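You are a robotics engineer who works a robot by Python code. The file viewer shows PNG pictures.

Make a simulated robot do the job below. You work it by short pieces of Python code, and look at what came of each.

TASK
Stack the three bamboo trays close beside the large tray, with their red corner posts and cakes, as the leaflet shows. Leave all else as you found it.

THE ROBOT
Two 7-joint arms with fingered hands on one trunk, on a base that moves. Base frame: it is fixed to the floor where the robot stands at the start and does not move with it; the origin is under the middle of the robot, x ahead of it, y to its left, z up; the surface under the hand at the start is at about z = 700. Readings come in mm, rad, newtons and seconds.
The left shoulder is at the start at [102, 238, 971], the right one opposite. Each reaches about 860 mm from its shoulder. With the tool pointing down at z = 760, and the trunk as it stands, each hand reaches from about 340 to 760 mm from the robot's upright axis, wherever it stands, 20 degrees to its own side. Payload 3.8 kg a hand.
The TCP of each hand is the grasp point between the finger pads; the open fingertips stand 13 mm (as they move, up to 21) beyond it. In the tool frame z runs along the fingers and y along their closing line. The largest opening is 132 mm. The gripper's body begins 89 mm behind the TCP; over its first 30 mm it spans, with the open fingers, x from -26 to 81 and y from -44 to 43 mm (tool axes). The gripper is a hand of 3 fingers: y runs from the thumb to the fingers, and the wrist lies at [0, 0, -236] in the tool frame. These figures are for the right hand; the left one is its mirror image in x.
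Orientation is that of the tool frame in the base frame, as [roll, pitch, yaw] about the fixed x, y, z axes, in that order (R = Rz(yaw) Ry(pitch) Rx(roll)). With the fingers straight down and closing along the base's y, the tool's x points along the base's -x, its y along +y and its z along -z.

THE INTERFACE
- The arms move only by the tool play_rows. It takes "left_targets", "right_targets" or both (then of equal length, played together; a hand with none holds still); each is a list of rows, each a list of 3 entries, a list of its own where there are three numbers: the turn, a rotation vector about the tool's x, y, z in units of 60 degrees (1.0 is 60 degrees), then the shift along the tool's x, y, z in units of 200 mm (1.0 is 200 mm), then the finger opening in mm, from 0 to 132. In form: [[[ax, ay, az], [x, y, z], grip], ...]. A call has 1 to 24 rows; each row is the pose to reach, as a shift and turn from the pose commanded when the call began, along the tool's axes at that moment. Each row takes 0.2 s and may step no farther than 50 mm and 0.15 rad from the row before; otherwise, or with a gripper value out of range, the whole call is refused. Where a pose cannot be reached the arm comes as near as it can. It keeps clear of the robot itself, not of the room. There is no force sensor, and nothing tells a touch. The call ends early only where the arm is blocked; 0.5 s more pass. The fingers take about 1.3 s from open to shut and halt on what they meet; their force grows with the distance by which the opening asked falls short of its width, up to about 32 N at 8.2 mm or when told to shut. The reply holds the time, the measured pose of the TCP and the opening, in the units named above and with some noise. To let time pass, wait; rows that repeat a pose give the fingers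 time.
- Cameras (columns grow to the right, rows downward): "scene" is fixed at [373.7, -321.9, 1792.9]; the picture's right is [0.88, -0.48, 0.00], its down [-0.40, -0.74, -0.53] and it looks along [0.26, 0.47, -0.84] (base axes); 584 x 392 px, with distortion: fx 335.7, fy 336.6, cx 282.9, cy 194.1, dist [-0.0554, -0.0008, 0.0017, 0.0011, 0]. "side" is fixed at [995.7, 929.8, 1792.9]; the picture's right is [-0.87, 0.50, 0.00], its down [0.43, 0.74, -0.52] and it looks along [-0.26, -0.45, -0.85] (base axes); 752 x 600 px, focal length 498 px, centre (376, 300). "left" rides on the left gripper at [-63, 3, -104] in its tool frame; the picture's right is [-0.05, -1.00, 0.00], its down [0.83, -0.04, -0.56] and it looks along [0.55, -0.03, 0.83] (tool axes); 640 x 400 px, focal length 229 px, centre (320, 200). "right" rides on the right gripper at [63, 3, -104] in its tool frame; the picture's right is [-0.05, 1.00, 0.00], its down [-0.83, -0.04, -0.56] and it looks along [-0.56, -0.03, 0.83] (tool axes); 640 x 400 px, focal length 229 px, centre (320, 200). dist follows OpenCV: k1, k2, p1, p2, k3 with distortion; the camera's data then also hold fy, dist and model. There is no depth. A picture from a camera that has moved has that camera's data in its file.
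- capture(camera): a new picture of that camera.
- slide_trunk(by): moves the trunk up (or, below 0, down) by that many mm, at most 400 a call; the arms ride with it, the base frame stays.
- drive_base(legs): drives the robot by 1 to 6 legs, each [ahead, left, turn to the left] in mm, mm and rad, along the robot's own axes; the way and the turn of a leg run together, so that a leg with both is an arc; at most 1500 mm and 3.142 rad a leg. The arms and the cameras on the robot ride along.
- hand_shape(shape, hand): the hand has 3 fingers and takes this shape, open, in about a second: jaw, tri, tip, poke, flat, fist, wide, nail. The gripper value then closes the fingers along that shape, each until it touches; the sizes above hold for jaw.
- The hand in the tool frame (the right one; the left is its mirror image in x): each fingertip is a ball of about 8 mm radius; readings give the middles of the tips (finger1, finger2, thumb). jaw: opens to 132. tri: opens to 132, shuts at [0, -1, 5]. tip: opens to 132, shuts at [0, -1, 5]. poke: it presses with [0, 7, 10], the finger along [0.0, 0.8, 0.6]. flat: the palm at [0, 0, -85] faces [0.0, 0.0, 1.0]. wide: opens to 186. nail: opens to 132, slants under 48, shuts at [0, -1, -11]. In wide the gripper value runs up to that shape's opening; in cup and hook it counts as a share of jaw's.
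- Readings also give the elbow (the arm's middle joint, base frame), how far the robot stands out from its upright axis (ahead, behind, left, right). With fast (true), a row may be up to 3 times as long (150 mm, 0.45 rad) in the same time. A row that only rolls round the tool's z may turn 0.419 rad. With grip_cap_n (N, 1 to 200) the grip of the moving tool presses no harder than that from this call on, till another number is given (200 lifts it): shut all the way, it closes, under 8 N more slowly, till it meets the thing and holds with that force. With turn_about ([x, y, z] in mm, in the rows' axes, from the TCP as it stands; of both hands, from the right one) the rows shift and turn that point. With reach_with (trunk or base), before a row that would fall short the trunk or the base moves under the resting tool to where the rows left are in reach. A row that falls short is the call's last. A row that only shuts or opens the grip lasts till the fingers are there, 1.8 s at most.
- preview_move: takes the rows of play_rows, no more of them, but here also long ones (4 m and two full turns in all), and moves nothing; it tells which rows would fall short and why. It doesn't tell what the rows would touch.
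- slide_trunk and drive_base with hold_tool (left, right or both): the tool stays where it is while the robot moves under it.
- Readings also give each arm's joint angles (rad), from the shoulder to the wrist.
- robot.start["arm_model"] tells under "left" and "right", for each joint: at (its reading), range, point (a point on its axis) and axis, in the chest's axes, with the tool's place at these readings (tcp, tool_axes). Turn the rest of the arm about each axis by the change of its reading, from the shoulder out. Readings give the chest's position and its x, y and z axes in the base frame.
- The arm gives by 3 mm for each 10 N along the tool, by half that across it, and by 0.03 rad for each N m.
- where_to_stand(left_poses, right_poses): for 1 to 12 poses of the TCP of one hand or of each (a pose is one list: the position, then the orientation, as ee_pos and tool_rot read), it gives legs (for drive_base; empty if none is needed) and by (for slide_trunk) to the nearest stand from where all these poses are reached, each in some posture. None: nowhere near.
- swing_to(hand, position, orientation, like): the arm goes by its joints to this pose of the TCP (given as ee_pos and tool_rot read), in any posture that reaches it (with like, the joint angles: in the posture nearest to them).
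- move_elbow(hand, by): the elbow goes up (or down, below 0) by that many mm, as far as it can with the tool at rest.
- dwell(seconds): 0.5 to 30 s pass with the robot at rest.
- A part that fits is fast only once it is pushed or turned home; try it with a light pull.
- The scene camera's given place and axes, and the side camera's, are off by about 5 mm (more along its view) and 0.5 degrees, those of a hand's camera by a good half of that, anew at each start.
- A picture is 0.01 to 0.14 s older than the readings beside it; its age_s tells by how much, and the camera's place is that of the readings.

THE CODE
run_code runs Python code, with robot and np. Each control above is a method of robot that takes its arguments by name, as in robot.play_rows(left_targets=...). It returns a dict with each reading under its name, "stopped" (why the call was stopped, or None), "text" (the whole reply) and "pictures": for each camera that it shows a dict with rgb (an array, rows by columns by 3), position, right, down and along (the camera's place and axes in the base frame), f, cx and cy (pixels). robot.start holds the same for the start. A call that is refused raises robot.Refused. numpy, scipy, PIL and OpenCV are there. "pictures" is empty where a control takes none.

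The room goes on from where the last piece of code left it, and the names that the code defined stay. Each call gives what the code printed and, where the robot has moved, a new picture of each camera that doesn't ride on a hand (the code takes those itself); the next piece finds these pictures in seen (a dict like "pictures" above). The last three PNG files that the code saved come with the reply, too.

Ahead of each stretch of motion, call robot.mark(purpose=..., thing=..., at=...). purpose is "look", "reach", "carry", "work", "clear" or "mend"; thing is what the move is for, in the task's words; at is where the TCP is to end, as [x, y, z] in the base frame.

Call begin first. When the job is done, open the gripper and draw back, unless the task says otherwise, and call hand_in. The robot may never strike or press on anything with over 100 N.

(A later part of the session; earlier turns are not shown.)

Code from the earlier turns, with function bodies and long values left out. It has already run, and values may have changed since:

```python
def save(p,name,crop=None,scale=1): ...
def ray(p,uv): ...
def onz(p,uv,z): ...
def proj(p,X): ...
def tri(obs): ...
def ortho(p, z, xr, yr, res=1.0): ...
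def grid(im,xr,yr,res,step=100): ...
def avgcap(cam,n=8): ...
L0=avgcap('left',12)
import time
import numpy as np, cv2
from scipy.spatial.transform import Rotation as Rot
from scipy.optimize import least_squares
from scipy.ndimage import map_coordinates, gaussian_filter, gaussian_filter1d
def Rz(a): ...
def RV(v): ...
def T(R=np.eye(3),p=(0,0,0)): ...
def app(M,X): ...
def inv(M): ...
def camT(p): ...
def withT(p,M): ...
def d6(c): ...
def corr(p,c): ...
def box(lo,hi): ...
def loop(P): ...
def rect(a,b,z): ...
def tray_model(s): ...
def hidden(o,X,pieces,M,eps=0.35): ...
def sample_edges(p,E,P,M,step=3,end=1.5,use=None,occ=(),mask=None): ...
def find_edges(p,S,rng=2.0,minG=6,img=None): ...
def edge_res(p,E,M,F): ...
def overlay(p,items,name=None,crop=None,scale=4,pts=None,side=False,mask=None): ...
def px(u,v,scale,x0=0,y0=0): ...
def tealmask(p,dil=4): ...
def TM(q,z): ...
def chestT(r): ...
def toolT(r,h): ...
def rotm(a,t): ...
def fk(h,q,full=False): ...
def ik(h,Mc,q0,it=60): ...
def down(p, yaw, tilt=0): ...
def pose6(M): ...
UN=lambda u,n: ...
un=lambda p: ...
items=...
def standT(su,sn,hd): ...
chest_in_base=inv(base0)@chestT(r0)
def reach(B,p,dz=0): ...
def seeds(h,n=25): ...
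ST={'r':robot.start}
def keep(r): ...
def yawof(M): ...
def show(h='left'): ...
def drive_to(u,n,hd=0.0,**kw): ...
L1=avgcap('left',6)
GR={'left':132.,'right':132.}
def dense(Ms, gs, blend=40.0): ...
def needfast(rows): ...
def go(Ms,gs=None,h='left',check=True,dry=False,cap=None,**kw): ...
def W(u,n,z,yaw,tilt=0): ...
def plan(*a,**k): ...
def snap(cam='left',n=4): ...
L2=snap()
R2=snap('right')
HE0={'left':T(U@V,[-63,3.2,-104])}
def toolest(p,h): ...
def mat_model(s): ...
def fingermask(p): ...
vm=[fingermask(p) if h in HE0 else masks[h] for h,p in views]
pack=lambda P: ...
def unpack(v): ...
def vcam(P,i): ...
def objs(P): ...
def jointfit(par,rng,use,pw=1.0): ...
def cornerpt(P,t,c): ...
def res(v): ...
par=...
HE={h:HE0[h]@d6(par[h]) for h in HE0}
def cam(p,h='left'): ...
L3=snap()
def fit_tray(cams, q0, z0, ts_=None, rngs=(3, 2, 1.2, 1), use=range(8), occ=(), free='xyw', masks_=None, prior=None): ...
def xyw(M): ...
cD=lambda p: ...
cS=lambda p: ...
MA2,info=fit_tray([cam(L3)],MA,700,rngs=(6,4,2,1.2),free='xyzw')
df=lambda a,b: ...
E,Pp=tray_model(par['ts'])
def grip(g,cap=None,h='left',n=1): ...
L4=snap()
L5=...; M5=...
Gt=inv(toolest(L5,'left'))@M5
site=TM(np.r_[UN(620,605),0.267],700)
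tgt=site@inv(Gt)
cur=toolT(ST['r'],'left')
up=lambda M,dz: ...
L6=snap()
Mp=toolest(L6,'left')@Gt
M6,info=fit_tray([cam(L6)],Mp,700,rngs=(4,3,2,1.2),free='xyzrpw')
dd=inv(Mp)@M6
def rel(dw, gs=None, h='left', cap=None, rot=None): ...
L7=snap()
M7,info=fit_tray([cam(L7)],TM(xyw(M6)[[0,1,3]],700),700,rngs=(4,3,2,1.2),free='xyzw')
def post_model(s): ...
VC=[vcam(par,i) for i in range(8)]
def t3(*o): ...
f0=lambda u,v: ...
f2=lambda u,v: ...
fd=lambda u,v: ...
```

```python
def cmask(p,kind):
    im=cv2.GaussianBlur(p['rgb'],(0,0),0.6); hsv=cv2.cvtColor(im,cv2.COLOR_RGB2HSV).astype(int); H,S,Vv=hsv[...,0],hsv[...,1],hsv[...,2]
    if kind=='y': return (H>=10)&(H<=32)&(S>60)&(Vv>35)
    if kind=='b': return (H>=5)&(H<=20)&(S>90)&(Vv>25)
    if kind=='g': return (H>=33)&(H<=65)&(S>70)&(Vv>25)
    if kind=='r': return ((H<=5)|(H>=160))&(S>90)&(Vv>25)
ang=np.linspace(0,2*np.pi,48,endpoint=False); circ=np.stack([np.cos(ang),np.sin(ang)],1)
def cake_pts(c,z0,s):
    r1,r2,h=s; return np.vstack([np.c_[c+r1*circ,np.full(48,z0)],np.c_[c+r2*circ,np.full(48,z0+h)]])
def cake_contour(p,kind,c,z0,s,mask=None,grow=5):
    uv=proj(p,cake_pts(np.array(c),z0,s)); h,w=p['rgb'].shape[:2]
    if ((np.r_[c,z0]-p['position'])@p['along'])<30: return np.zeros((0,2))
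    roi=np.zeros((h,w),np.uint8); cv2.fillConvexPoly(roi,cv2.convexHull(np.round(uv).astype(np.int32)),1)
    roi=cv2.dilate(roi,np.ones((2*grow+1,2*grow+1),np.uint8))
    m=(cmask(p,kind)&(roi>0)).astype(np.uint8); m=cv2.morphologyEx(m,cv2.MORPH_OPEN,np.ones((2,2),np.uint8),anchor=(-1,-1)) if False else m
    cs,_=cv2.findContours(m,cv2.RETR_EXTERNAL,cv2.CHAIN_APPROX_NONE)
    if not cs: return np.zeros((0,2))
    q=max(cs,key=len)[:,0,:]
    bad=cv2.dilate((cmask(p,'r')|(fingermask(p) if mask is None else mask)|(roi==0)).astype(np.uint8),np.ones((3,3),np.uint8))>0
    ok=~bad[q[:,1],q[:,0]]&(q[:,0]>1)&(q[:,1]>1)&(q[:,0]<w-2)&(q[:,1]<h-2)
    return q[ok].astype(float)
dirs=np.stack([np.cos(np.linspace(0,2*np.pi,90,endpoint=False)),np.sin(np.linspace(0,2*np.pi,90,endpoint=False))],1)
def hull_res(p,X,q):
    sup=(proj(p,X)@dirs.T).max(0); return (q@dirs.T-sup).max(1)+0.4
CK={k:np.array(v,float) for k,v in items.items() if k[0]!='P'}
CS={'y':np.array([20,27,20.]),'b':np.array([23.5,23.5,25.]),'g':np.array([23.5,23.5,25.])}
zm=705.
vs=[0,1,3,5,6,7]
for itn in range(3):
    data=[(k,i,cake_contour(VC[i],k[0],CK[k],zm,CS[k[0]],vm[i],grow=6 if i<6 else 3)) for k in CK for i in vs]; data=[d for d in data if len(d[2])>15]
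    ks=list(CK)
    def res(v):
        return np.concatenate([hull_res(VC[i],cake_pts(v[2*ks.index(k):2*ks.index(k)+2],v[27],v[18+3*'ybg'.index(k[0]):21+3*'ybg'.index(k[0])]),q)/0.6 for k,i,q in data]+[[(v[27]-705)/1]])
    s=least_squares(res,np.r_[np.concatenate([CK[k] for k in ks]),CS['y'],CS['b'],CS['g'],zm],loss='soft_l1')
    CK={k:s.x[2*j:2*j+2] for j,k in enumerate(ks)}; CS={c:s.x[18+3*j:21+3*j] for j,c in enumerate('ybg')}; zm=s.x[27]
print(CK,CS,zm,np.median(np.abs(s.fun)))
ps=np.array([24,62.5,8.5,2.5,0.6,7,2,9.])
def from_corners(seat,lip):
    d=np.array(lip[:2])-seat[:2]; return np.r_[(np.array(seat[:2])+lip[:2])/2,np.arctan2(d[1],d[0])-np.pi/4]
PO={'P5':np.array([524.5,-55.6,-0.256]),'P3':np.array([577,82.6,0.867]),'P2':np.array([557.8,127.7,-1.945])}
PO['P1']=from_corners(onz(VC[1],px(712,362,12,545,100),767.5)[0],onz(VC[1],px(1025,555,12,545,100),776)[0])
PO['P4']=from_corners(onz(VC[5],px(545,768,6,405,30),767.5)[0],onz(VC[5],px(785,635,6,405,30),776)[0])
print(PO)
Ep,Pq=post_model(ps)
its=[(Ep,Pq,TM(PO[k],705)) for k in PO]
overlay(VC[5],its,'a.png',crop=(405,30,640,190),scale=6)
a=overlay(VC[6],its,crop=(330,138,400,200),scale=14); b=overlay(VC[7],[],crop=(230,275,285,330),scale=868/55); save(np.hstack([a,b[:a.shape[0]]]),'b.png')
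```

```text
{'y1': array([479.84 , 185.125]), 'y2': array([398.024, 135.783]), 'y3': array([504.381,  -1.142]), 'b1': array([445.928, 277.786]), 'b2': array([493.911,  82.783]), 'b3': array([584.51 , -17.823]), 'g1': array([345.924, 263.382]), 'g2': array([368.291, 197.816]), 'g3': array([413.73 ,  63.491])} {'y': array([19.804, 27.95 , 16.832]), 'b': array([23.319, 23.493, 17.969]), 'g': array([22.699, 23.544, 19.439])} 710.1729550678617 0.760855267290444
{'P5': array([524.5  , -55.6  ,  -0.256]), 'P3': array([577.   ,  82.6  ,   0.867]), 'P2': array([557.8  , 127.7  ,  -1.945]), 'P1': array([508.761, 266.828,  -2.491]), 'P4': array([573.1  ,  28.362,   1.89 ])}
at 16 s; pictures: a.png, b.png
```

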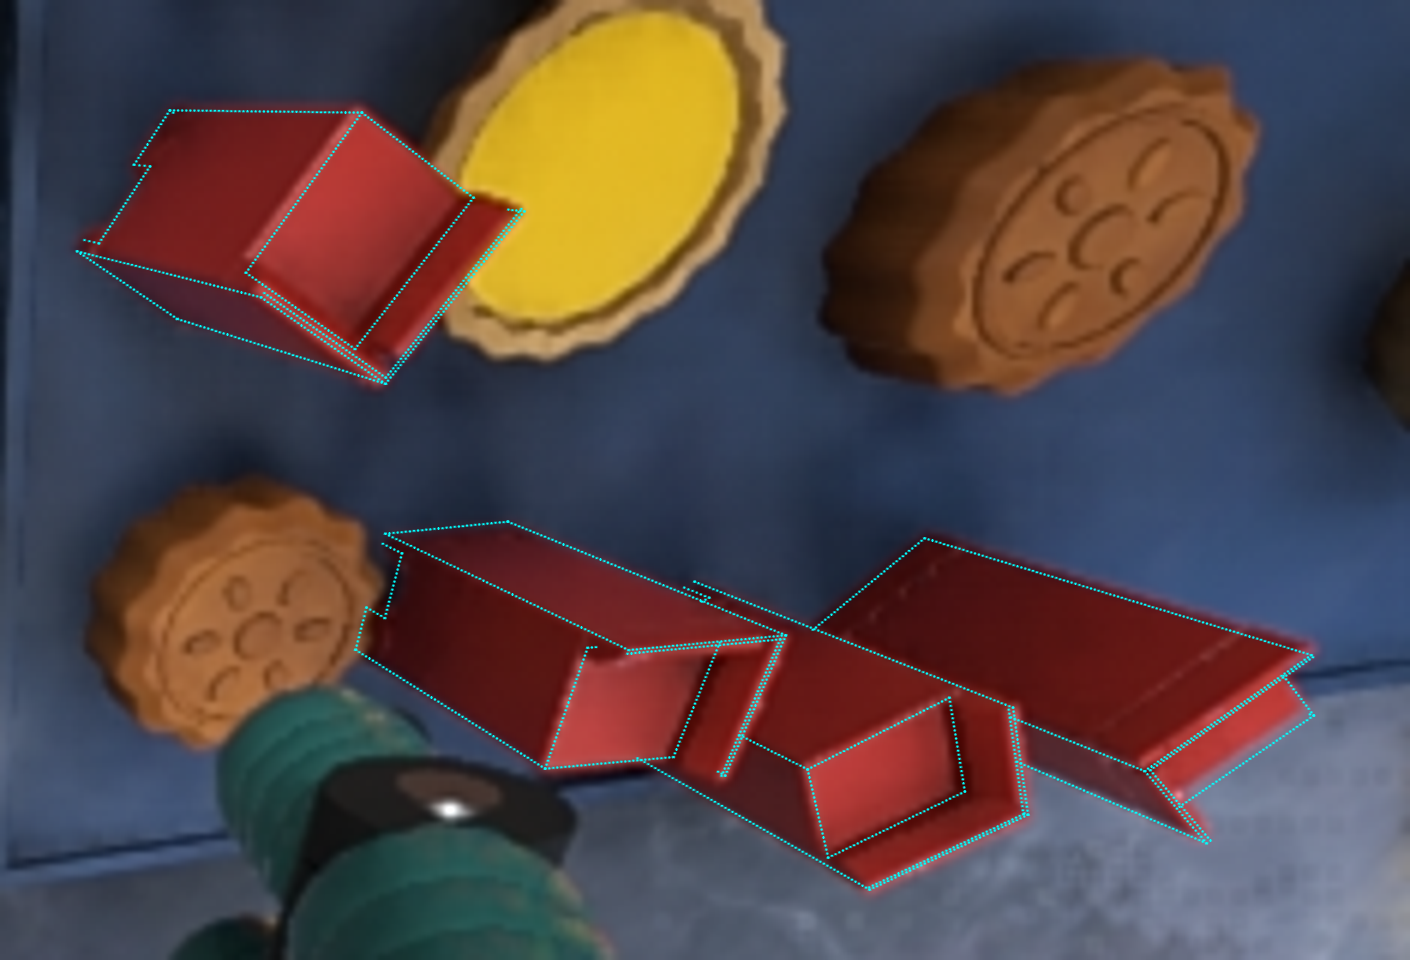

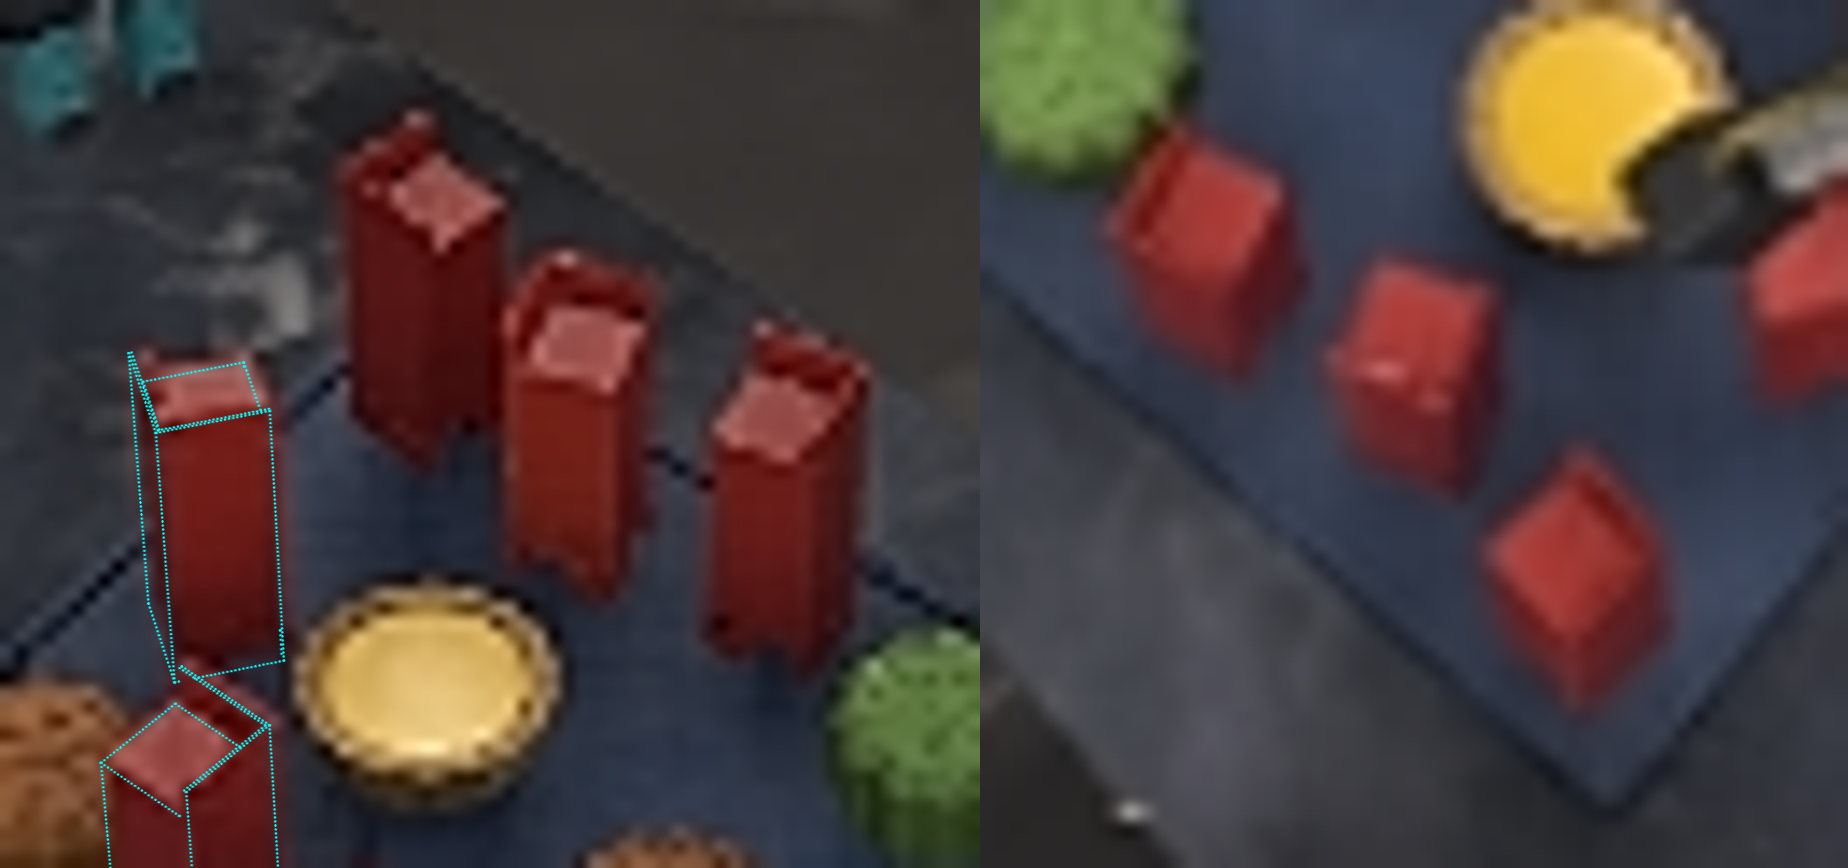

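```python
fD=lambda u,v,z:onz(VC[6],px(u,v,14,330,138),z)[0]
PO['P8']=from_corners(fD(505,200,767.5),fD(340,165,776)); PO['P7']=from_corners(fD(612,390,767.5),fD(560,255,776)); PO['P6']=from_corners(fD(713,428,767.5),fD(870,368,776))
print(PO)
def rectify(c,M,z,xr,yr,res=0.5):
    X,Y=np.meshgrid(np.arange(*xr,res),np.arange(*yr,res),indexing='ij'); uv=proj(c,app(M,np.c_[X.ravel(),Y.ravel(),np.full(X.size,z)])).astype(np.float32)
    g=c['rgb'].astype(np.float32).mean(2); im=cv2.remap(g,uv[:,0].reshape(X.shape),uv[:,1].reshape(X.shape),cv2.INTER_CUBIC)
    return gaussian_filter(im,2)-gaussian_filter(im,8)
MA0=TM(par['A'],par['zt'][0])
for z in np.arange(1,9.1,1):
    a=rectify(VC[2],MA0,z,(-50,120),(-62,62)); b=rectify(cam(L7),M7,z,(-50,120),(-62,62)); print(z,round(np.corrcoef(a.ravel(),b.ravel())[0,1],3),end=' | ')
# wall thickness from the close views
for c,M in [(cam(L7),M7),(cam(L3),MA2)]:
    F=find_edges(c,sample_edges(c,E,Pp,M,step=3,mask=fingermask(c)),1.8,6)
    def rs(v): 
        E2,_=tray_model([par['ts'][0],par['ts'][1],par['ts'][2],v[4],v[5]]); return edge_res(c,E2,M@d6([v[0],v[1],v[2],0,0,v[3]]),F)/0.3
    s=least_squares(rs,[0,0,0,0,7.5,4],loss='soft_l1'); print('\nwall',s.x,np.median(abs(s.fun))*.3)
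left_items=dict(CK); left_posts=dict(PO)
def clearance(c,yaw,g,skip,low=True):
    R=Rz(yaw)[:2,:2]; best=1e9
    # tool y (thumb->fingers) = R@[0,1]
    tips=[np.array([12,g/2+8]),np.array([-12,g/2+8]),np.array([0,-g/2-8])]
    for t in tips:
        o=np.array([0,np.sign(t[1])])
        P1=c+R@t; P2=c+R@(t+o*6+[np.sign(t[0])*2,0])
        for k,v in left_items.items():
            if k!=skip and low: best=min(best,np.linalg.norm(P1-v)-9-(28 if k[0]=='y' else 24))
        for k,v in left_posts.items():
            if k==skip: continue
            q=np.abs(Rz(-v[2])[:2,:2]@(P2-v[:2]))-12; best=min(best,np.linalg.norm(np.maximum(q,0))-14)
    return best
for k in ['y1','y2','y3']:
    print(k,[(round(a,1),round(clearance(CK[k],a,68,k))) for a in np.arange(-1.6,4.6,0.2)])
```

```text
{'P5': array([524.5  , -55.6  ,  -0.256]), 'P3': array([577.   ,  82.6  ,   0.867]), 'P2': array([557.8  , 127.7  ,  -1.945]), 'P1': array([508.761, 266.828,  -2.491]), 'P4': array([573.1  ,  28.362,   1.89 ]), 'P8': array([453.564, -88.148,  -1.34 ]), 'P7': array([444.622, -34.7  ,  -2.541]), 'P6': array([418.975,   5.678,   2.087])}
1.0 0.651 | 2.0 0.696 | 3.0 0.733 | 4.0 0.752 | 5.0 0.749 | 6.0 0.724 | 7.0 0.685 | 8.0 0.642 | 9.0 0.6 | 
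wall [-0.284 -0.025  0.159 -0.324  7.927  3.732] 0.15723096030618913

wall [-0.2    0.009  0.107  0.994  7.701  2.801] 0.2533283001950719
y1 [(np.float64(-1.6), 21), (np.float64(-1.4), 21), (np.float64(-1.2), 18), (np.float64(-1.0), 14), (np.float64(-0.8), 7), (np.float64(-0.6), 7), (np.float64(-0.4), 12), (np.float64(-0.2), 7), (np.float64(-0.0), 7), (np.float64(0.2), 13), (np.float64(0.4), 21), (np.float64(0.6), 22), (np.float64(0.8), 23), (np.float64(1.0), 21), (np.float64(1.2), 22), (np.float64(1.4), 22), (np.float64(1.6), 17), (np.float64(1.8), 15), (np.float64(2.0), 16), (np.float64(2.2), 16), (np.float64(2.4), 15), (np.float64(2.6), 10), (np.float64(2.8), 8), (np.float64(3.0), 12), (np.float64(3.2), 20), (np.float64(3.4), 24), (np.float64(3.6), 23), (np.float64(3.8), 19), (np.float64(4.0), 19), (np.float64(4.2), 22), (np.float64(4.4), 19)]
y2 [(np.float64(-1.6), 18), (np.float64(-1.4), 15), (np.float64(-1.2), 15), (np.float64(-1.0), 17), (np.float64(-0.8), 15), (np.float64(-0.6), 15), (np.float64(-0.4), 7), (np.float64(-0.2), -1), (np.float64(-0.0), -6), (np.float64(0.2), -8), (np.float64(0.4), -5), (np.float64(0.6), -7), (np.float64(0.8), -8), (np.float64(1.0), -4), (np.float64(1.2), 3), (np.float64(1.4), 11), (np.float64(1.6), 20), (np.float64(1.8), 20), (np.float64(2.0), 17), (np.float64(2.2), 17), (np.float64(2.4), 15), (np.float64(2.6), 7), (np.float64(2.8), 1), (np.float64(3.0), -2), (np.float64(3.2), -2), (np.float64(3.4), -4), (np.float64(3.6), -6), (np.float64(3.8), -4), (np.float64(4.0), 2), (np.float64(4.2), 9), (np.float64(4.4), 17)]
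y3 [(np.float64(-1.6), -1), (np.float64(-1.4), -1), (np.float64(-1.2), -4), (np.float64(-1.0), -6), (np.float64(-0.8), -5), (np.float64(-0.6), 2), (np.float64(-0.4), 8), (np.float64(-0.2), 5), (np.float64(-0.0), -5), (np.float64(0.2), -14), (np.float64(0.4), -14), (np.float64(0.6), -10), (np.float64(0.8), -2), (np.float64(1.0), 7), (np.float64(1.2), 5), (np.float64(1.4), -1), (np.float64(1.6), -6), (np.float64(1.8), -8), (np.float64(2.0), -7), (np.float64(2.2), -6), (np.float64(2.4), -8), (np.float64(2.6), -7), (np.float64(2.8), -3), (np.float64(3.0), -12), (np.float64(3.2), -14), (np.float64(3.4), -13), (np.float64(3.6), -14), (np.float64(3.8), -14), (np.float64(4.0), -12), (np.float64(4.2), -4), (np.float64(4.4), 5)]
at 16 s; pictures: none, as the robot has not moved
```

```python
par['ts'][3]=7.8; par['ts'][4]=4.2; E,Pp=tray_model(par['ts'])
TRAY=M7.copy()
def here(): return toolT(ST['r'],'left')
def mid(M1,M2,f,z=None,yaw=None):
    p=M1[:3,3]*(1-f)+M2[:3,3]*f
    if z is not None: p[2]=z
    return down(p,yaw)
def wrapto(a,ref): return ref+(a-ref+np.pi)%(2*np.pi)-np.pi
def hop(p,yaw,zt,g,g_hold=None,via=None,v=44,rise=None,**kw):
    # up, over, down in one flowing path; yaw is unwrapped (base frame, in [-2,4.6])
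    M0=here(); y0=YAW[0]; p0=M0[:3,3]; p=np.array(p,float)
    pts=[np.r_[p0[:2],zt]]+[np.r_[w[:2],zt if len(w)<3 else w[2]] for w in (via or [])]+[np.r_[p[:2],zt]]
    sl=np.r_[0,np.cumsum([np.linalg.norm(pts[i+1]-pts[i]) for i in range(len(pts)-1)])]; Ms=[];gs=[]
    g0=GR['left']
    for i in range(len(pts)-1):
        nsub=int(abs(yaw-y0)*(sl[i+1]-sl[i])/sl[-1]/2.5)+1
        for j in range(nsub):
            f=(sl[i]+(sl[i+1]-sl[i])*j/nsub)/sl[-1]; Ms.append(down(pts[i]+(pts[i+1]-pts[i])*j/nsub,y0+(yaw-y0)*f)); gs.append(g0+(g-g0)*f)
    Ms.append(down(pts[-1],yaw)); gs.append(g)
    if zt-p0[2]<2: Ms=Ms[1:]; gs=gs[1:]
    if zt-p[2]>2: Ms.append(down(p,yaw)); gs.append(g)
    r=go(Ms,gs,v=v,**{'blend':45,**kw})
    if not kw.get('dry'): YAW[0]=yaw
    return r
YAW=[0.267+np.pi]
robot.mark(purpose='reach',thing='yellow tart',at=[480,185,730])
hop(np.r_[CK['y1'],795],1.3,830,68)
L8=snap(); print(ST['r']['left_fingertips'])
def fit_cake(c,kind,c0,z0):
    s_=CS[kind].copy(); c0=np.array(c0,float)
    for gr in (10,5):
        q=cake_contour(c,kind,c0,z0,s_,grow=gr)
        s=least_squares(lambda v:hull_res(c,cake_pts(v,z0,s_),q)/0.7,c0,loss='soft_l1'); c0=s.x
    return c0,len(q),round(float(np.median(abs(s.fun))*.7),2)
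def cake_ov(c,kind,c0,z0): 
    return proj(c,cake_pts(c0,z0,CS[kind]))
c8=cam(L8); f=fit_cake(c8,'y',CK['y1'],zm); print(f,CK['y1'])
its=[(Ep,Pq,TM(PO[k],705)) for k in PO]
overlay(c8,its,'a.png',scale=2.4,pts=cake_ov(c8,'y',f[0],zm))
```

```text
left t 20.8 pos [480.4 185.3 797.3] un [512.667  47.886] yaw 1.297 z [-0.    -0.007 -1.   ] grip 65.0 q [ 2.121  0.571 -1.161  1.995 -1.499  1.702  1.349] base [116.3, 139.1, 0.271]
[[-11.8, 40.9, 5.9], [11.3, 40.5, 4.7], [0.5, -42.4, 3.9]]
(array([479.537, 185.188]), 208, 0.44) [479.84  185.125]
at 21 s; pictures: scene, side, a.png
```

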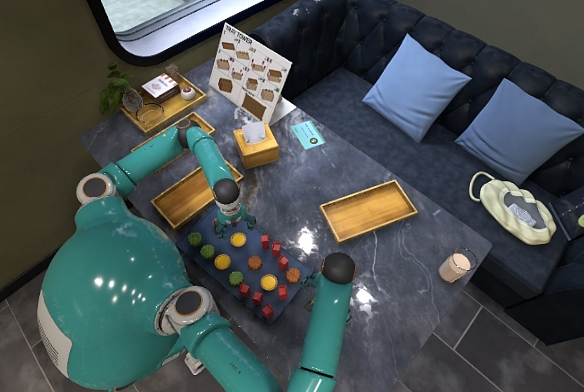

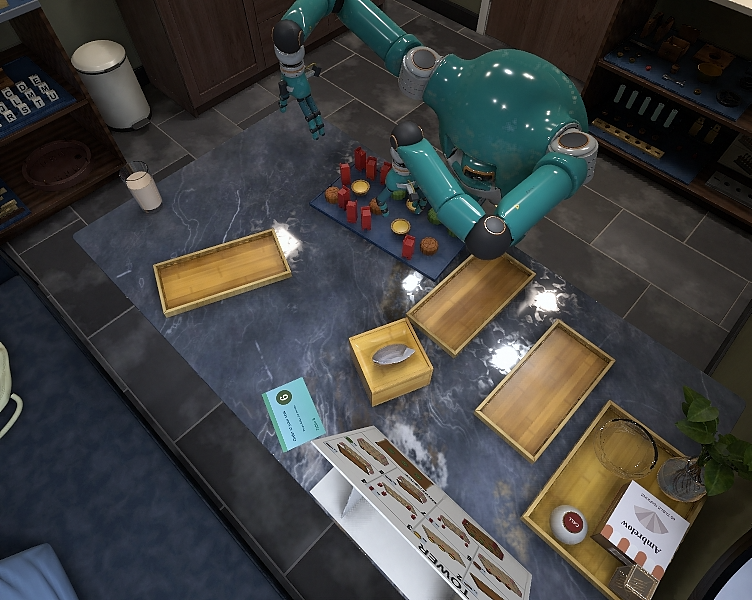

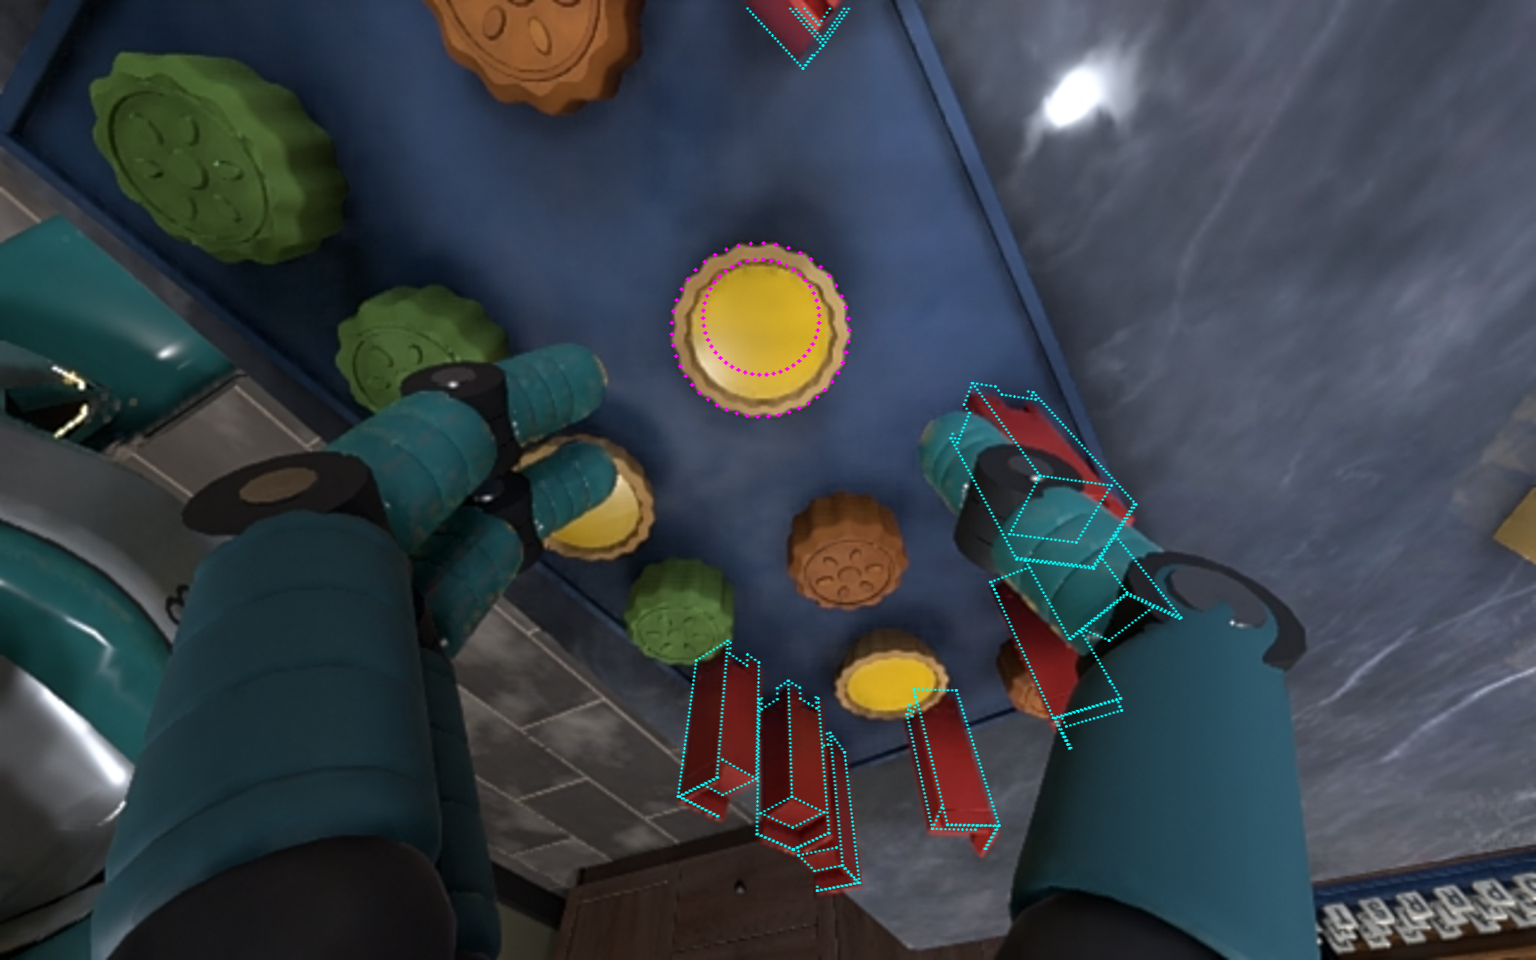

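```python
def toolcam(p): return withT(p,HE['left'])
def onx(c,uv,x):
    d=ray(c,uv); o=c['position']; return o+d*((x-o[0])/d[:,0])[:,None]
tc=toolcam(L8)
print('finger DIP',onx(tc,px(455,380,2.4),-22),'PIP',onx(tc,px(280,485,2.4),-24),'thumb DIP',onx(tc,px(1030,470,2.4),-10),'PIP',onx(tc,px(1215,597,2.4),-12))
def go_grip(Ms,g,cap,gs=None,**kw):
    rows,poses=plan('left',Ms,gs,**kw); rows.append([rows[-1][0],rows[-1][1],float(g)])
    pv=robot.preview_move(left_targets=rows)
    if 'every row is in reach' not in pv['text']: raise RuntimeError(pv['text'])
    r=keep(robot.play_rows(left_targets=rows,grip_cap_n=cap)); GR['left']=float(g); show(); print('tips',r['left_fingertips']); return r
c=f[0]
go_grip([down(np.r_[c,721.5],YAW[0])],35,6,v=28)
L9=snap(); save(L9,'a.png',scale=2)
```

```text
finger DIP [[-22.     48.331 -18.534]] PIP [[-24.     50.984 -50.92 ]] thumb DIP [[-10.    -47.689 -17.884]] PIP [[-12.    -58.155 -49.576]]
left t 23.0 pos [480.8 184.4 722.6] un [512.807  46.911] yaw 1.304 z [-0.003  0.003 -1.   ] grip 42.5 q [ 2.007  0.539 -1.278  1.995 -1.662  1.627  1.347] base [116.3, 139.1, 0.271]
tips [[-12.1, 30.6, 5.5], [12.6, 29.8, 5.8], [-0.1, -29.0, 4.3]]
at 23 s; pictures: scene, side, a.png
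```

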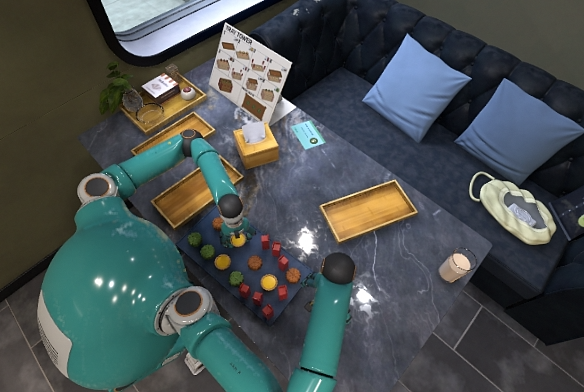

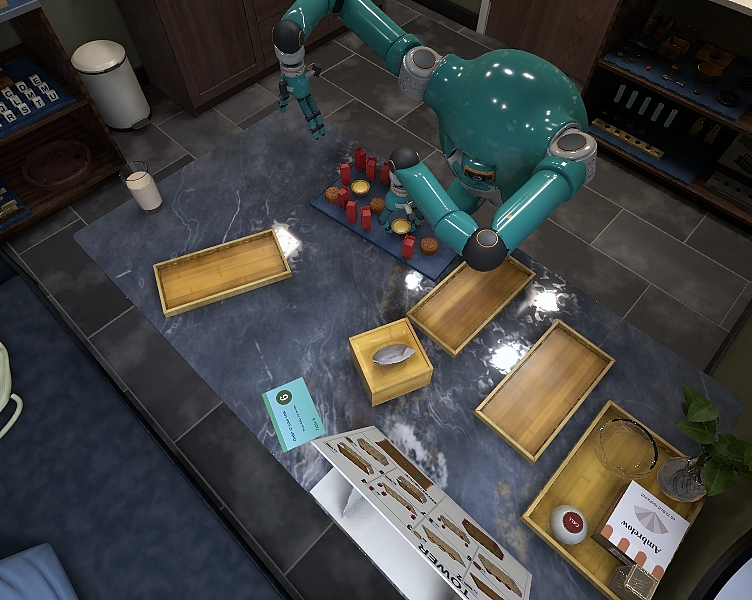

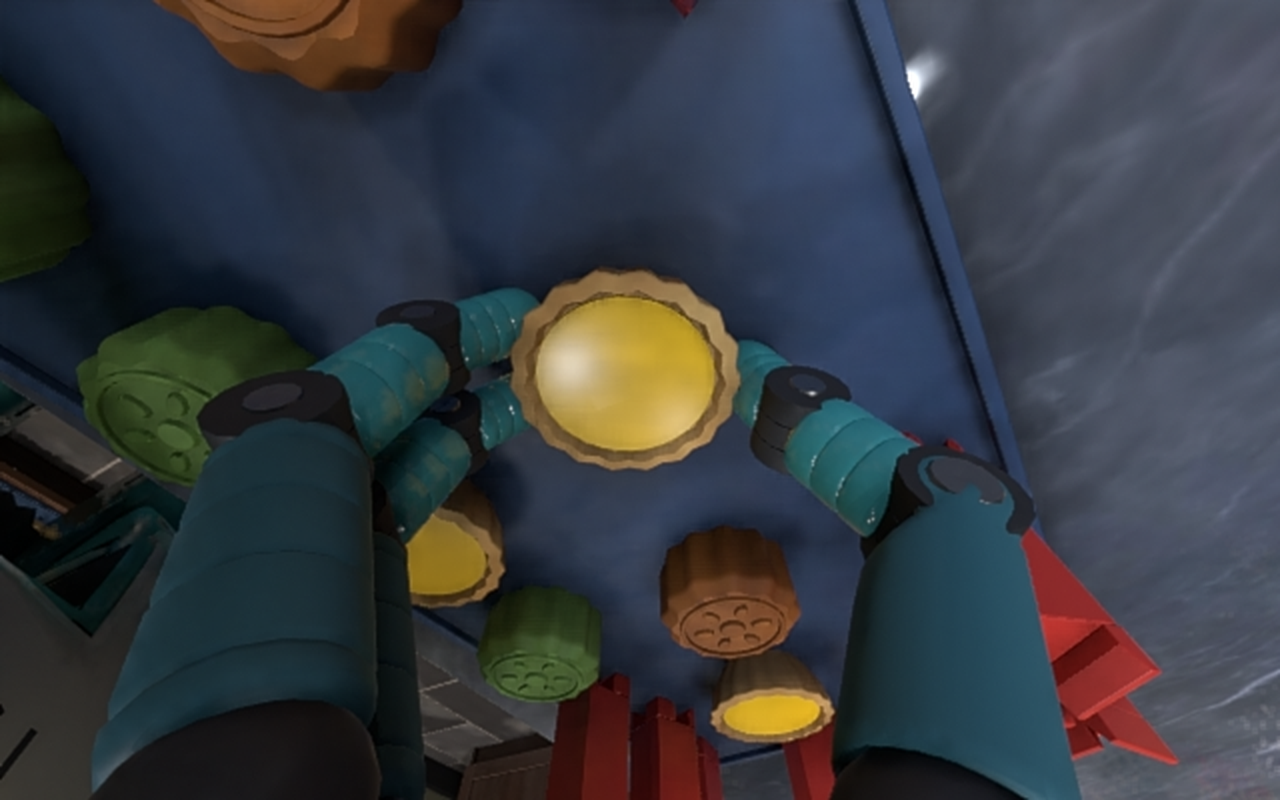

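```python
def tart_top(c,c0,z0):
    # fit the rim circle (x,y,z) in a hand picture
    q=cake_contour(c,'y',c0,z0-16.8,CS['y'],grow=12)
    s=least_squares(lambda v:hull_res(c,np.c_[v[:2]+27.95*circ,np.full(48,v[2])],q)/0.7,np.r_[c0,z0],loss='soft_l1'); return s.x,len(q),np.median(abs(s.fun))*.7
print('before',tart_top(c8,c,727)); tt=tart_top(cam(L9),c,727); print('in hand',tt)
def check_tray(M,extra=()):
    d=cD(avgcap('side',3)); M2,info=fit_tray([d],TM(xyw(M)[[0,1,3]],M[2,3]),M[2,3],occ=extra); print('side camera: tray',xyw(M2),info,'shift',xyw(M2)-xyw(M)); return M2
check_tray(TRAY)
slot=lambda M,k:app(M,[92.*k,0,0])[:2]
off=app(inv(toolest(L9,'left')),tt[0]); print('rim centre in tool',off)
```

```text
before (array([479.434, 184.853, 725.856]), 208, np.float64(0.432172394771149))
in hand (array([479.147, 186.345, 727.799]), 140, np.float64(0.5835168067399364))
side camera: tray [431.802 749.196 700.068   0.267] (260, 0.11) shift [ 0.068 -1.125  0.     0.   ]
rim centre in tool [-1.381  1.835 -4.863]
at 23 s; pictures: none, as the robot has not moved
```

```python
def place_target(xy,yaw,off,z):
    R=down([0,0,0],yaw)[:3,:3]; o=R@np.r_[off[:2],0]; return np.r_[xy-o[:2],z]
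tg=place_target(slot(TRAY,1),2.0,off,720.3)
robot.mark(purpose='carry',thing='yellow tart',at=[float(x) for x in tg])
hop(tg+[0,0,3],2.0,815,GR['left'])
L10=snap(); print(tart_top(cam(L10),slot(TRAY,1),728), slot(TRAY,1))
overlay(cam(L10),[(E,Pp,TRAY)],'a.png',scale=2)
del left_items['y1']
```

```text
left t 27.2 pos [519.6 775.7 722.8] un [710.715 605.457] yaw 2.003 z [-0.     0.004 -1.   ] grip 41.3 q [ 1.585  1.56  -1.061  1.293 -1.475  1.463  0.302] base [116.3, 139.1, 0.271]
numpy/_core/fromnumeric.py:3860: RuntimeWarning: Mean of empty slice.
  return _methods._mean(a, axis=axis, dtype=dtype,
numpy/_core/_methods.py:144: RuntimeWarning: invalid value encountered in scalar divide
  ret = ret.dtype.type(ret / rcount)
(array([520.473, 774.599, 728.   ]), 0, np.float64(nan)) [520.473 774.599]
at 27 s; pictures: scene, side, a.png
```

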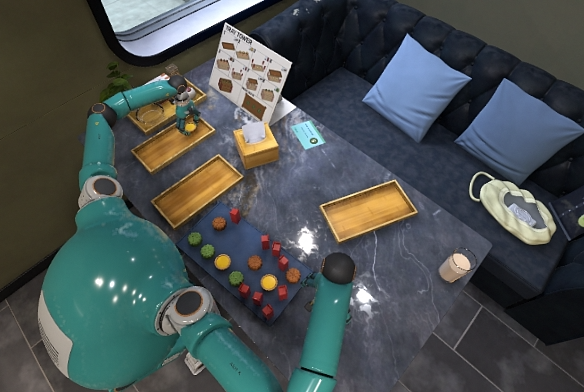

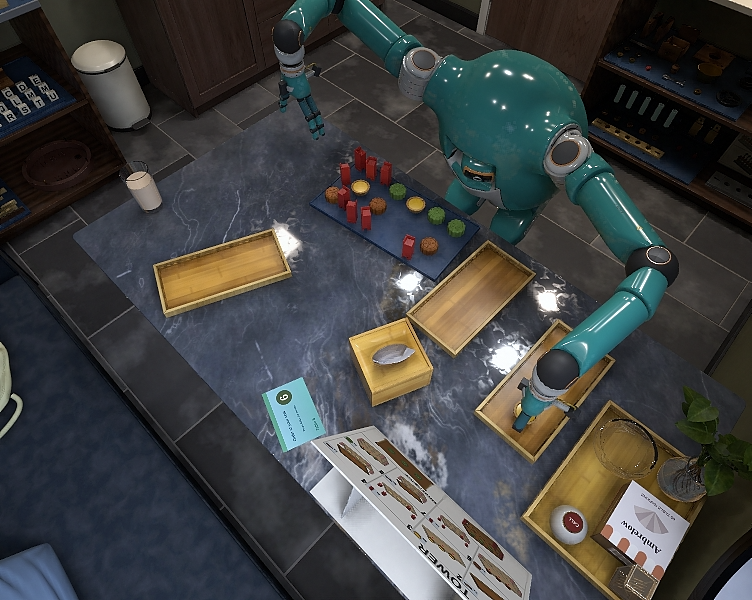

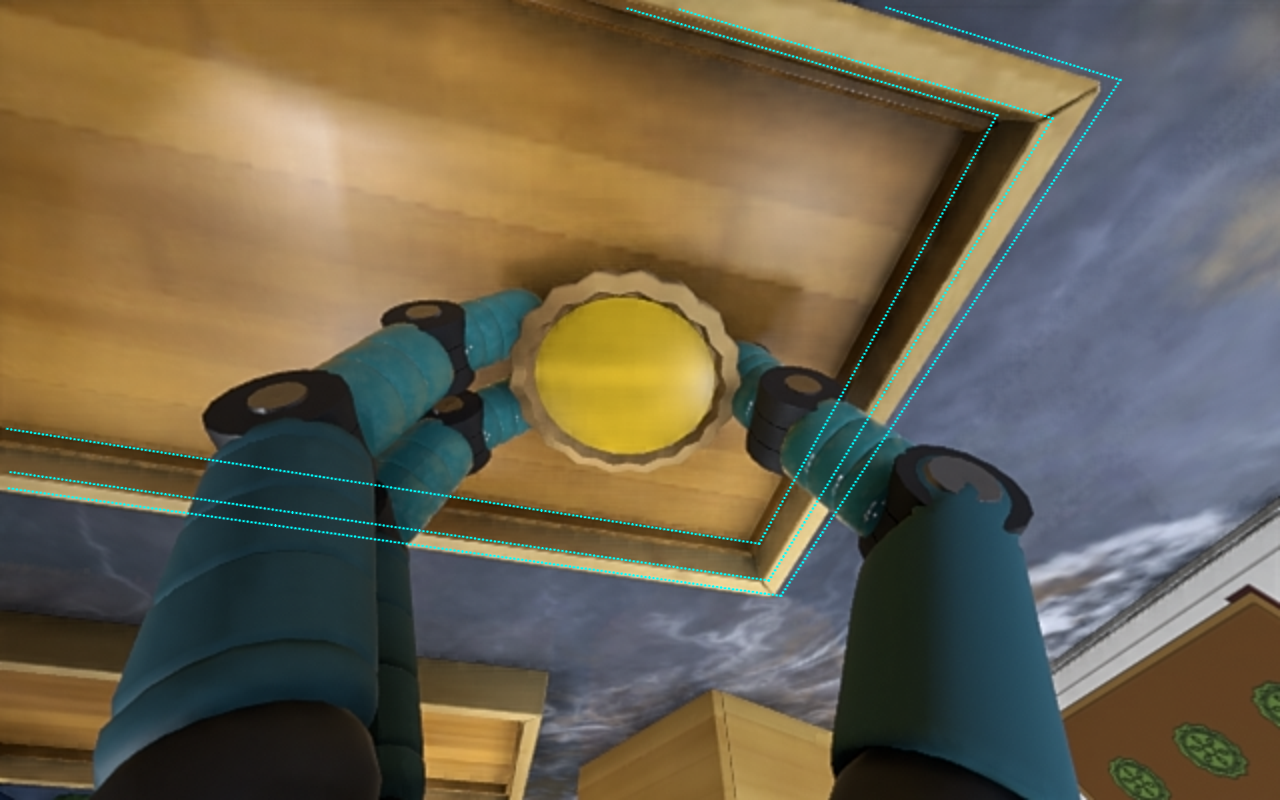

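```python
rel([[0,0,-2.5],[0,0,-2.5]],[GR['left'],66])
L11=snap()
robot.mark(purpose='reach',thing='yellow tart',at=[398,136,722])
hop(np.r_[CK['y2'],795],1.7,822,68)
L12=snap(); c12=cam(L12); f=fit_cake(c12,'y',CK['y2'],zm); print(f,CK['y2'],tart_top(c12,f[0],726))
its=[(Ep,Pq,TM(PO[k],705)) for k in PO]
overlay(c12,its,'a.png',scale=2.4,pts=cake_ov(c12,'y',f[0],zm))
```

```text
left t 28.8 pos [522.3 775.1 720.6] un [713.151 604.147] yaw 2.003 z [-0.     0.004 -1.   ] grip 66.2 q [ 1.58   1.559 -1.063  1.293 -1.475  1.456  0.302] base [116.3, 139.1, 0.271]
left t 33.1 pos [395.  135.4 796.2] un [416.925  23.051] yaw 1.697 z [ 0.001 -0.001 -1.   ] grip 67.5 q [ 2.232  0.405 -1.21   2.138 -1.449  1.632  2.08 ] base [116.3, 139.1, 0.271]
(array([400.084, 135.784]), 210, 0.35) [398.024 135.783] (array([400.05 , 135.917, 727.476]), 210, np.float64(0.36832022762990485))
at 33 s; pictures: scene, side, a.png
```

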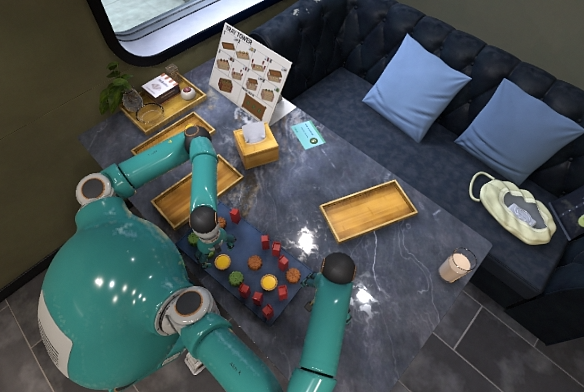

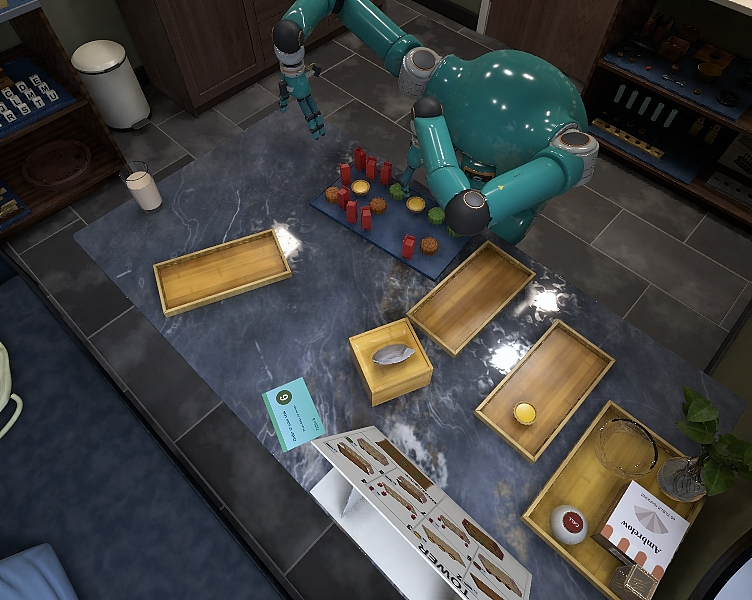

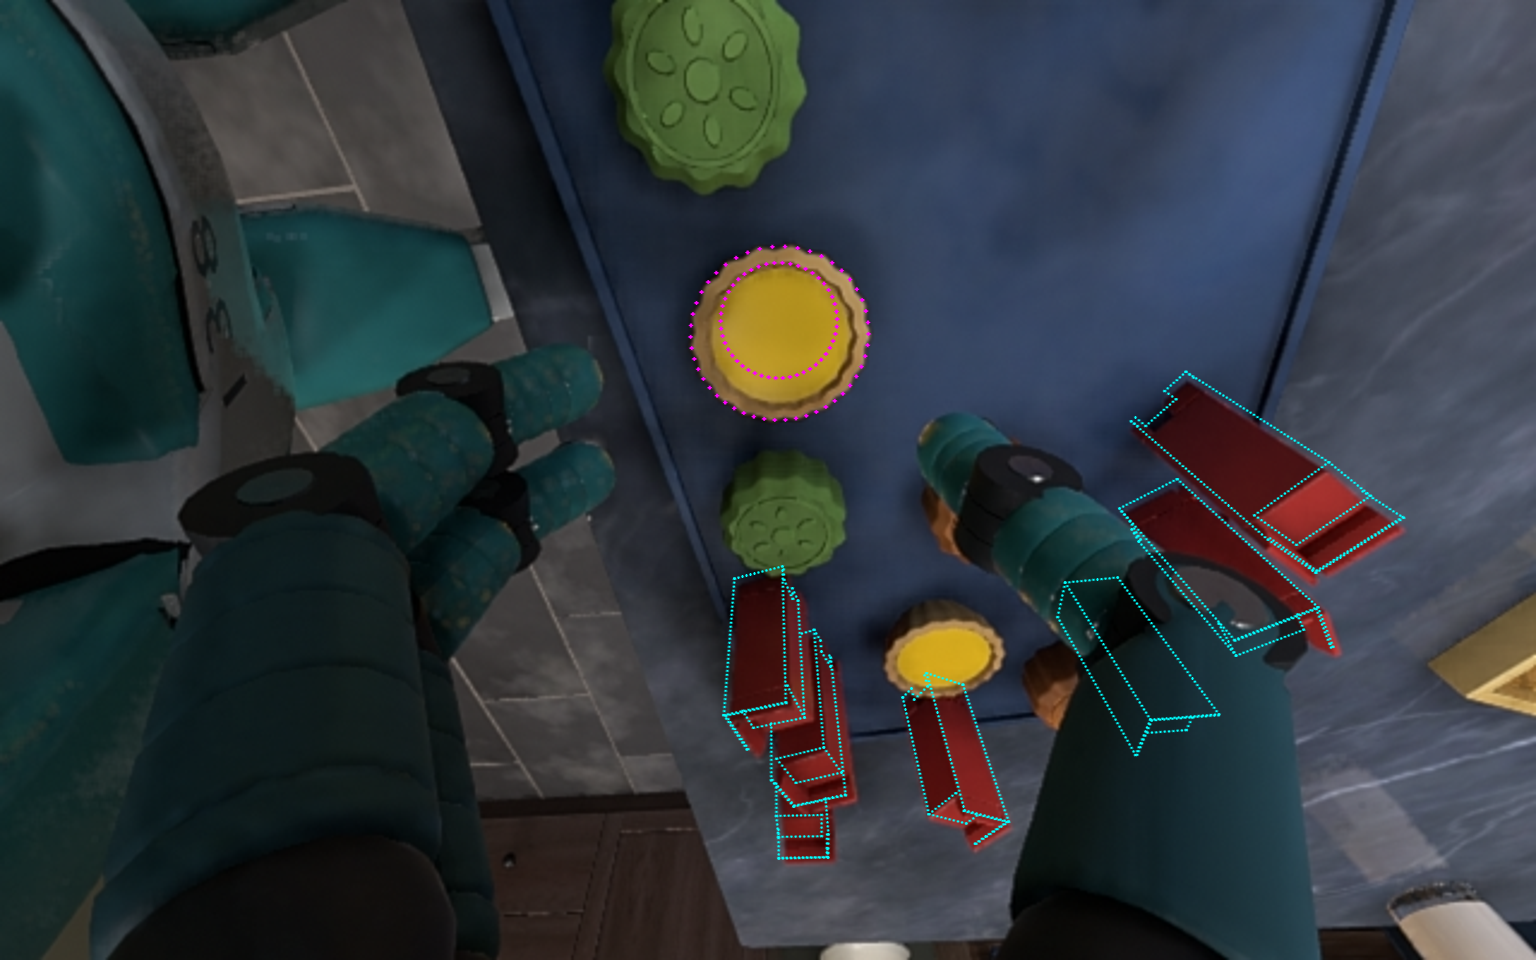

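```python
def fkpose(r,h='left'):
    b=r['robot x, y, heading']; return T(Rz(b[2]),[b[0],b[1],0])@T(chest_in_base[:3,:3],[59.7,0,978.5])@fk(h,r[h+'_joint angles'])
print(chest_in_base[:3,3])
for p in [L0,L1,L2,L3,L4,L5,L6,L7,L8,L9,L10,L11,L12]:
    r=p['r']; F=fkpose(r); A_=toolT(r,'left'); B_=camT(p)@inv(HE0['left'])
    print(r['time'],'ee-fk',A_[:3,3]-F[:3,3],'cam-fk',B_[:3,3]-F[:3,3],'rot',Rot.from_matrix(A_[:3,:3]@F[:3,:3].T).as_rotvec()*1000,np.array(r['chest position']),r['robot x, y, heading'])
KEY='left fingertips at the last pose, as now bent (base frame)'
def cmdpose(n=6):
    M=here(); tips=np.array(ST['r']['left_fingertips']); rs=np.random.RandomState(1); est=[]
    for i in range(n):
        d=rs.uniform(-1.5,1.5,3); q=np.array(robot.preview_move(left_targets=[[[0,0,0],[float(x) for x in d/200],GR['left']]])[KEY])
        est.append((q-(tips+d)@M[:3,:3].T).mean(0))
    return T(M[:3,:3],np.mean(est,0))
print(cmdpose()[:3,3],here()[:3,3],fkpose(ST['r'])[:3,3])
```

```text
[ 61.318   4.255 978.5  ]
0.0 ee-fk [1.441 4.351 0.755] cam-fk [0.651 4.699 1.787] rot [-0.072 -1.272 -2.14 ] [ 59.7  -0.3 978.5] [-1.6, -4.8, 0.004]
2.1 ee-fk [-1.826 -1.291 -0.245] cam-fk [-3.702 -2.191 -0.293] rot [ 0.634 -0.468  1.619] [172.4 152.6 978.5] [116.1, 138.8, 0.271]
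8.2 ee-fk [-2.216 -0.837 -0.466] cam-fk [-3.609 -0.85   1.596] rot [3.141 2.507 4.864] [172.5 151.6 977.8] [116.3, 139.1, 0.271]
9.7 ee-fk [-2.397 -1.577 -1.257] cam-fk [-4.603 -1.218  0.97 ] rot [-1.378  1.797  4.633] [172.4 151.6 977.8] [116.3, 139.1, 0.271]
11.7 ee-fk [-2.12  -1.407  1.897] cam-fk [-3.374 -0.647  2.667] rot [-0.04   0.439  4.812] [173.7 152.7 979.7] [116.3, 139.1, 0.271]
12.7 ee-fk [-1.757 -0.84   2.024] cam-fk [-3.105 -1.179  2.173] rot [ 0.691 -2.409  4.86 ] [173.5 152.7 979.7] [116.3, 139.1, 0.271]
14.3 ee-fk [-3.231 -1.312  0.619] cam-fk [-4.325 -1.091  3.619] rot [-1.462 -0.456  2.279] [173.7 152.9 979.7] [116.3, 139.1, 0.271]
16.1 ee-fk [-2.85  -0.122  1.133] cam-fk [-3.267 -1.148  3.188] rot [ 0.503 -0.78   4.44 ] [173.7 152.7 979.7] [116.3, 139.1, 0.271]
20.8 ee-fk [-0.911 -1.135  1.866] cam-fk [-2.103 -1.421  2.796] rot [-0.467 -2.093  3.359] [173.6 152.7 979.9] [116.3, 139.1, 0.271]
23.0 ee-fk [-0.169 -0.897  0.845] cam-fk [-1.894  0.101  3.011] rot [-1.007 -1.218  5.424] [173.4 152.7 979.9] [116.3, 139.1, 0.271]
27.2 ee-fk [-5.22  -0.519 -1.926] cam-fk [-4.791 -1.15  -0.052] rot [0.243 1.054 2.652] [173.4 153.1 975.9] [116.3, 139.1, 0.271]
28.8 ee-fk [-2.161 -1.369 -1.197] cam-fk [-4.39  -1.289  0.433] rot [0.083 1.055 2.122] [173.4 153.  975.9] [116.3, 139.1, 0.271]
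33.1 ee-fk [ 0.616 -1.768 -0.324] cam-fk [-0.987 -1.858  1.131] rot [0.298 1.466 5.379] [173.3 153.1 976.4] [116.3, 139.1, 0.271]
[395.496 135.337 796.289] [395.  135.4 796.2] [394.384 137.168 796.524]
at 33 s; pictures: scene, side
```

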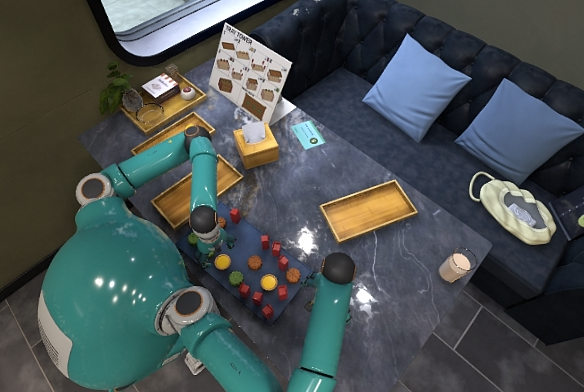

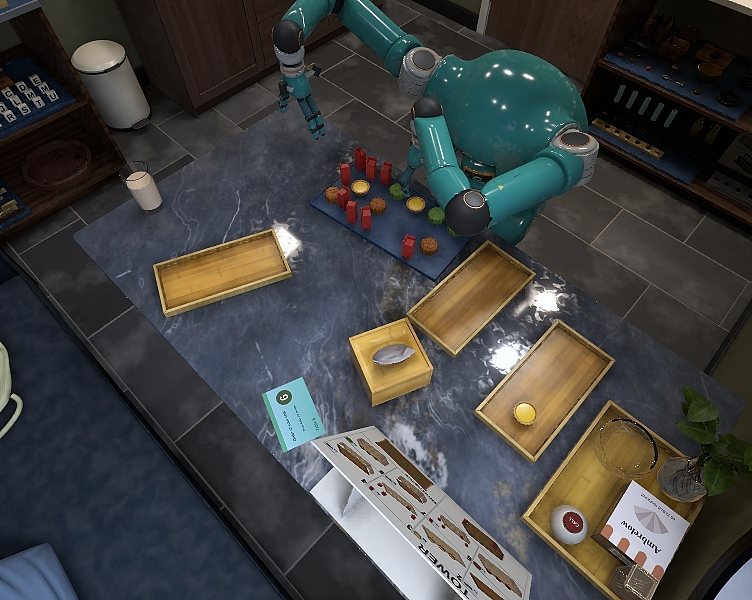

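```python
def cmdpose(h='left'):
    key=h+' fingertips at the last pose, as now bent (base frame)'
    tips=np.array(ST['r'][h+'_fingertips']); rs=np.random.RandomState(1); A_=[];B_=[]
    for d in [(1200,0,0),(-1200,0,0),(0,1200,0),(0,-1200,0),(0,0,0),(0,0,0)]:
        d=np.array(d,float)+rs.uniform(-1.5,1.5,3)
        q=np.array(robot.preview_move(**{h+'_targets':[[[0,0,0],[float(x) for x in d/200],GR[h]]]})[key]); A_.append(tips.mean(0)+d); B_.append(q.mean(0))
    A_=np.array(A_);B_=np.array(B_); R=Rot.align_vectors(B_-B_.mean(0),A_-A_.mean(0))[0].as_matrix()
    t=B_.mean(0)-R@A_.mean(0); err=np.abs(A_@R.T+t-B_).max()
    if err>1.5: print('cmdpose err',err)
    return T(R,t)
t0=time.time(); Mc=cmdpose(); print(time.time()-t0,Mc[:3,3],yawof(Mc),Mc[:3,2]); print(here()[:3,3],yawof(here()),here()[:3,2])
```

```text
3.8460562229156494 [395.376 135.305 796.258] 1.6976645783129756 [ 0.003 -0.003 -1.   ]
[395.  135.4 796.2] 1.6965926535897933 [ 0.001 -0.001 -1.   ]
at 33 s; pictures: scene, side
```

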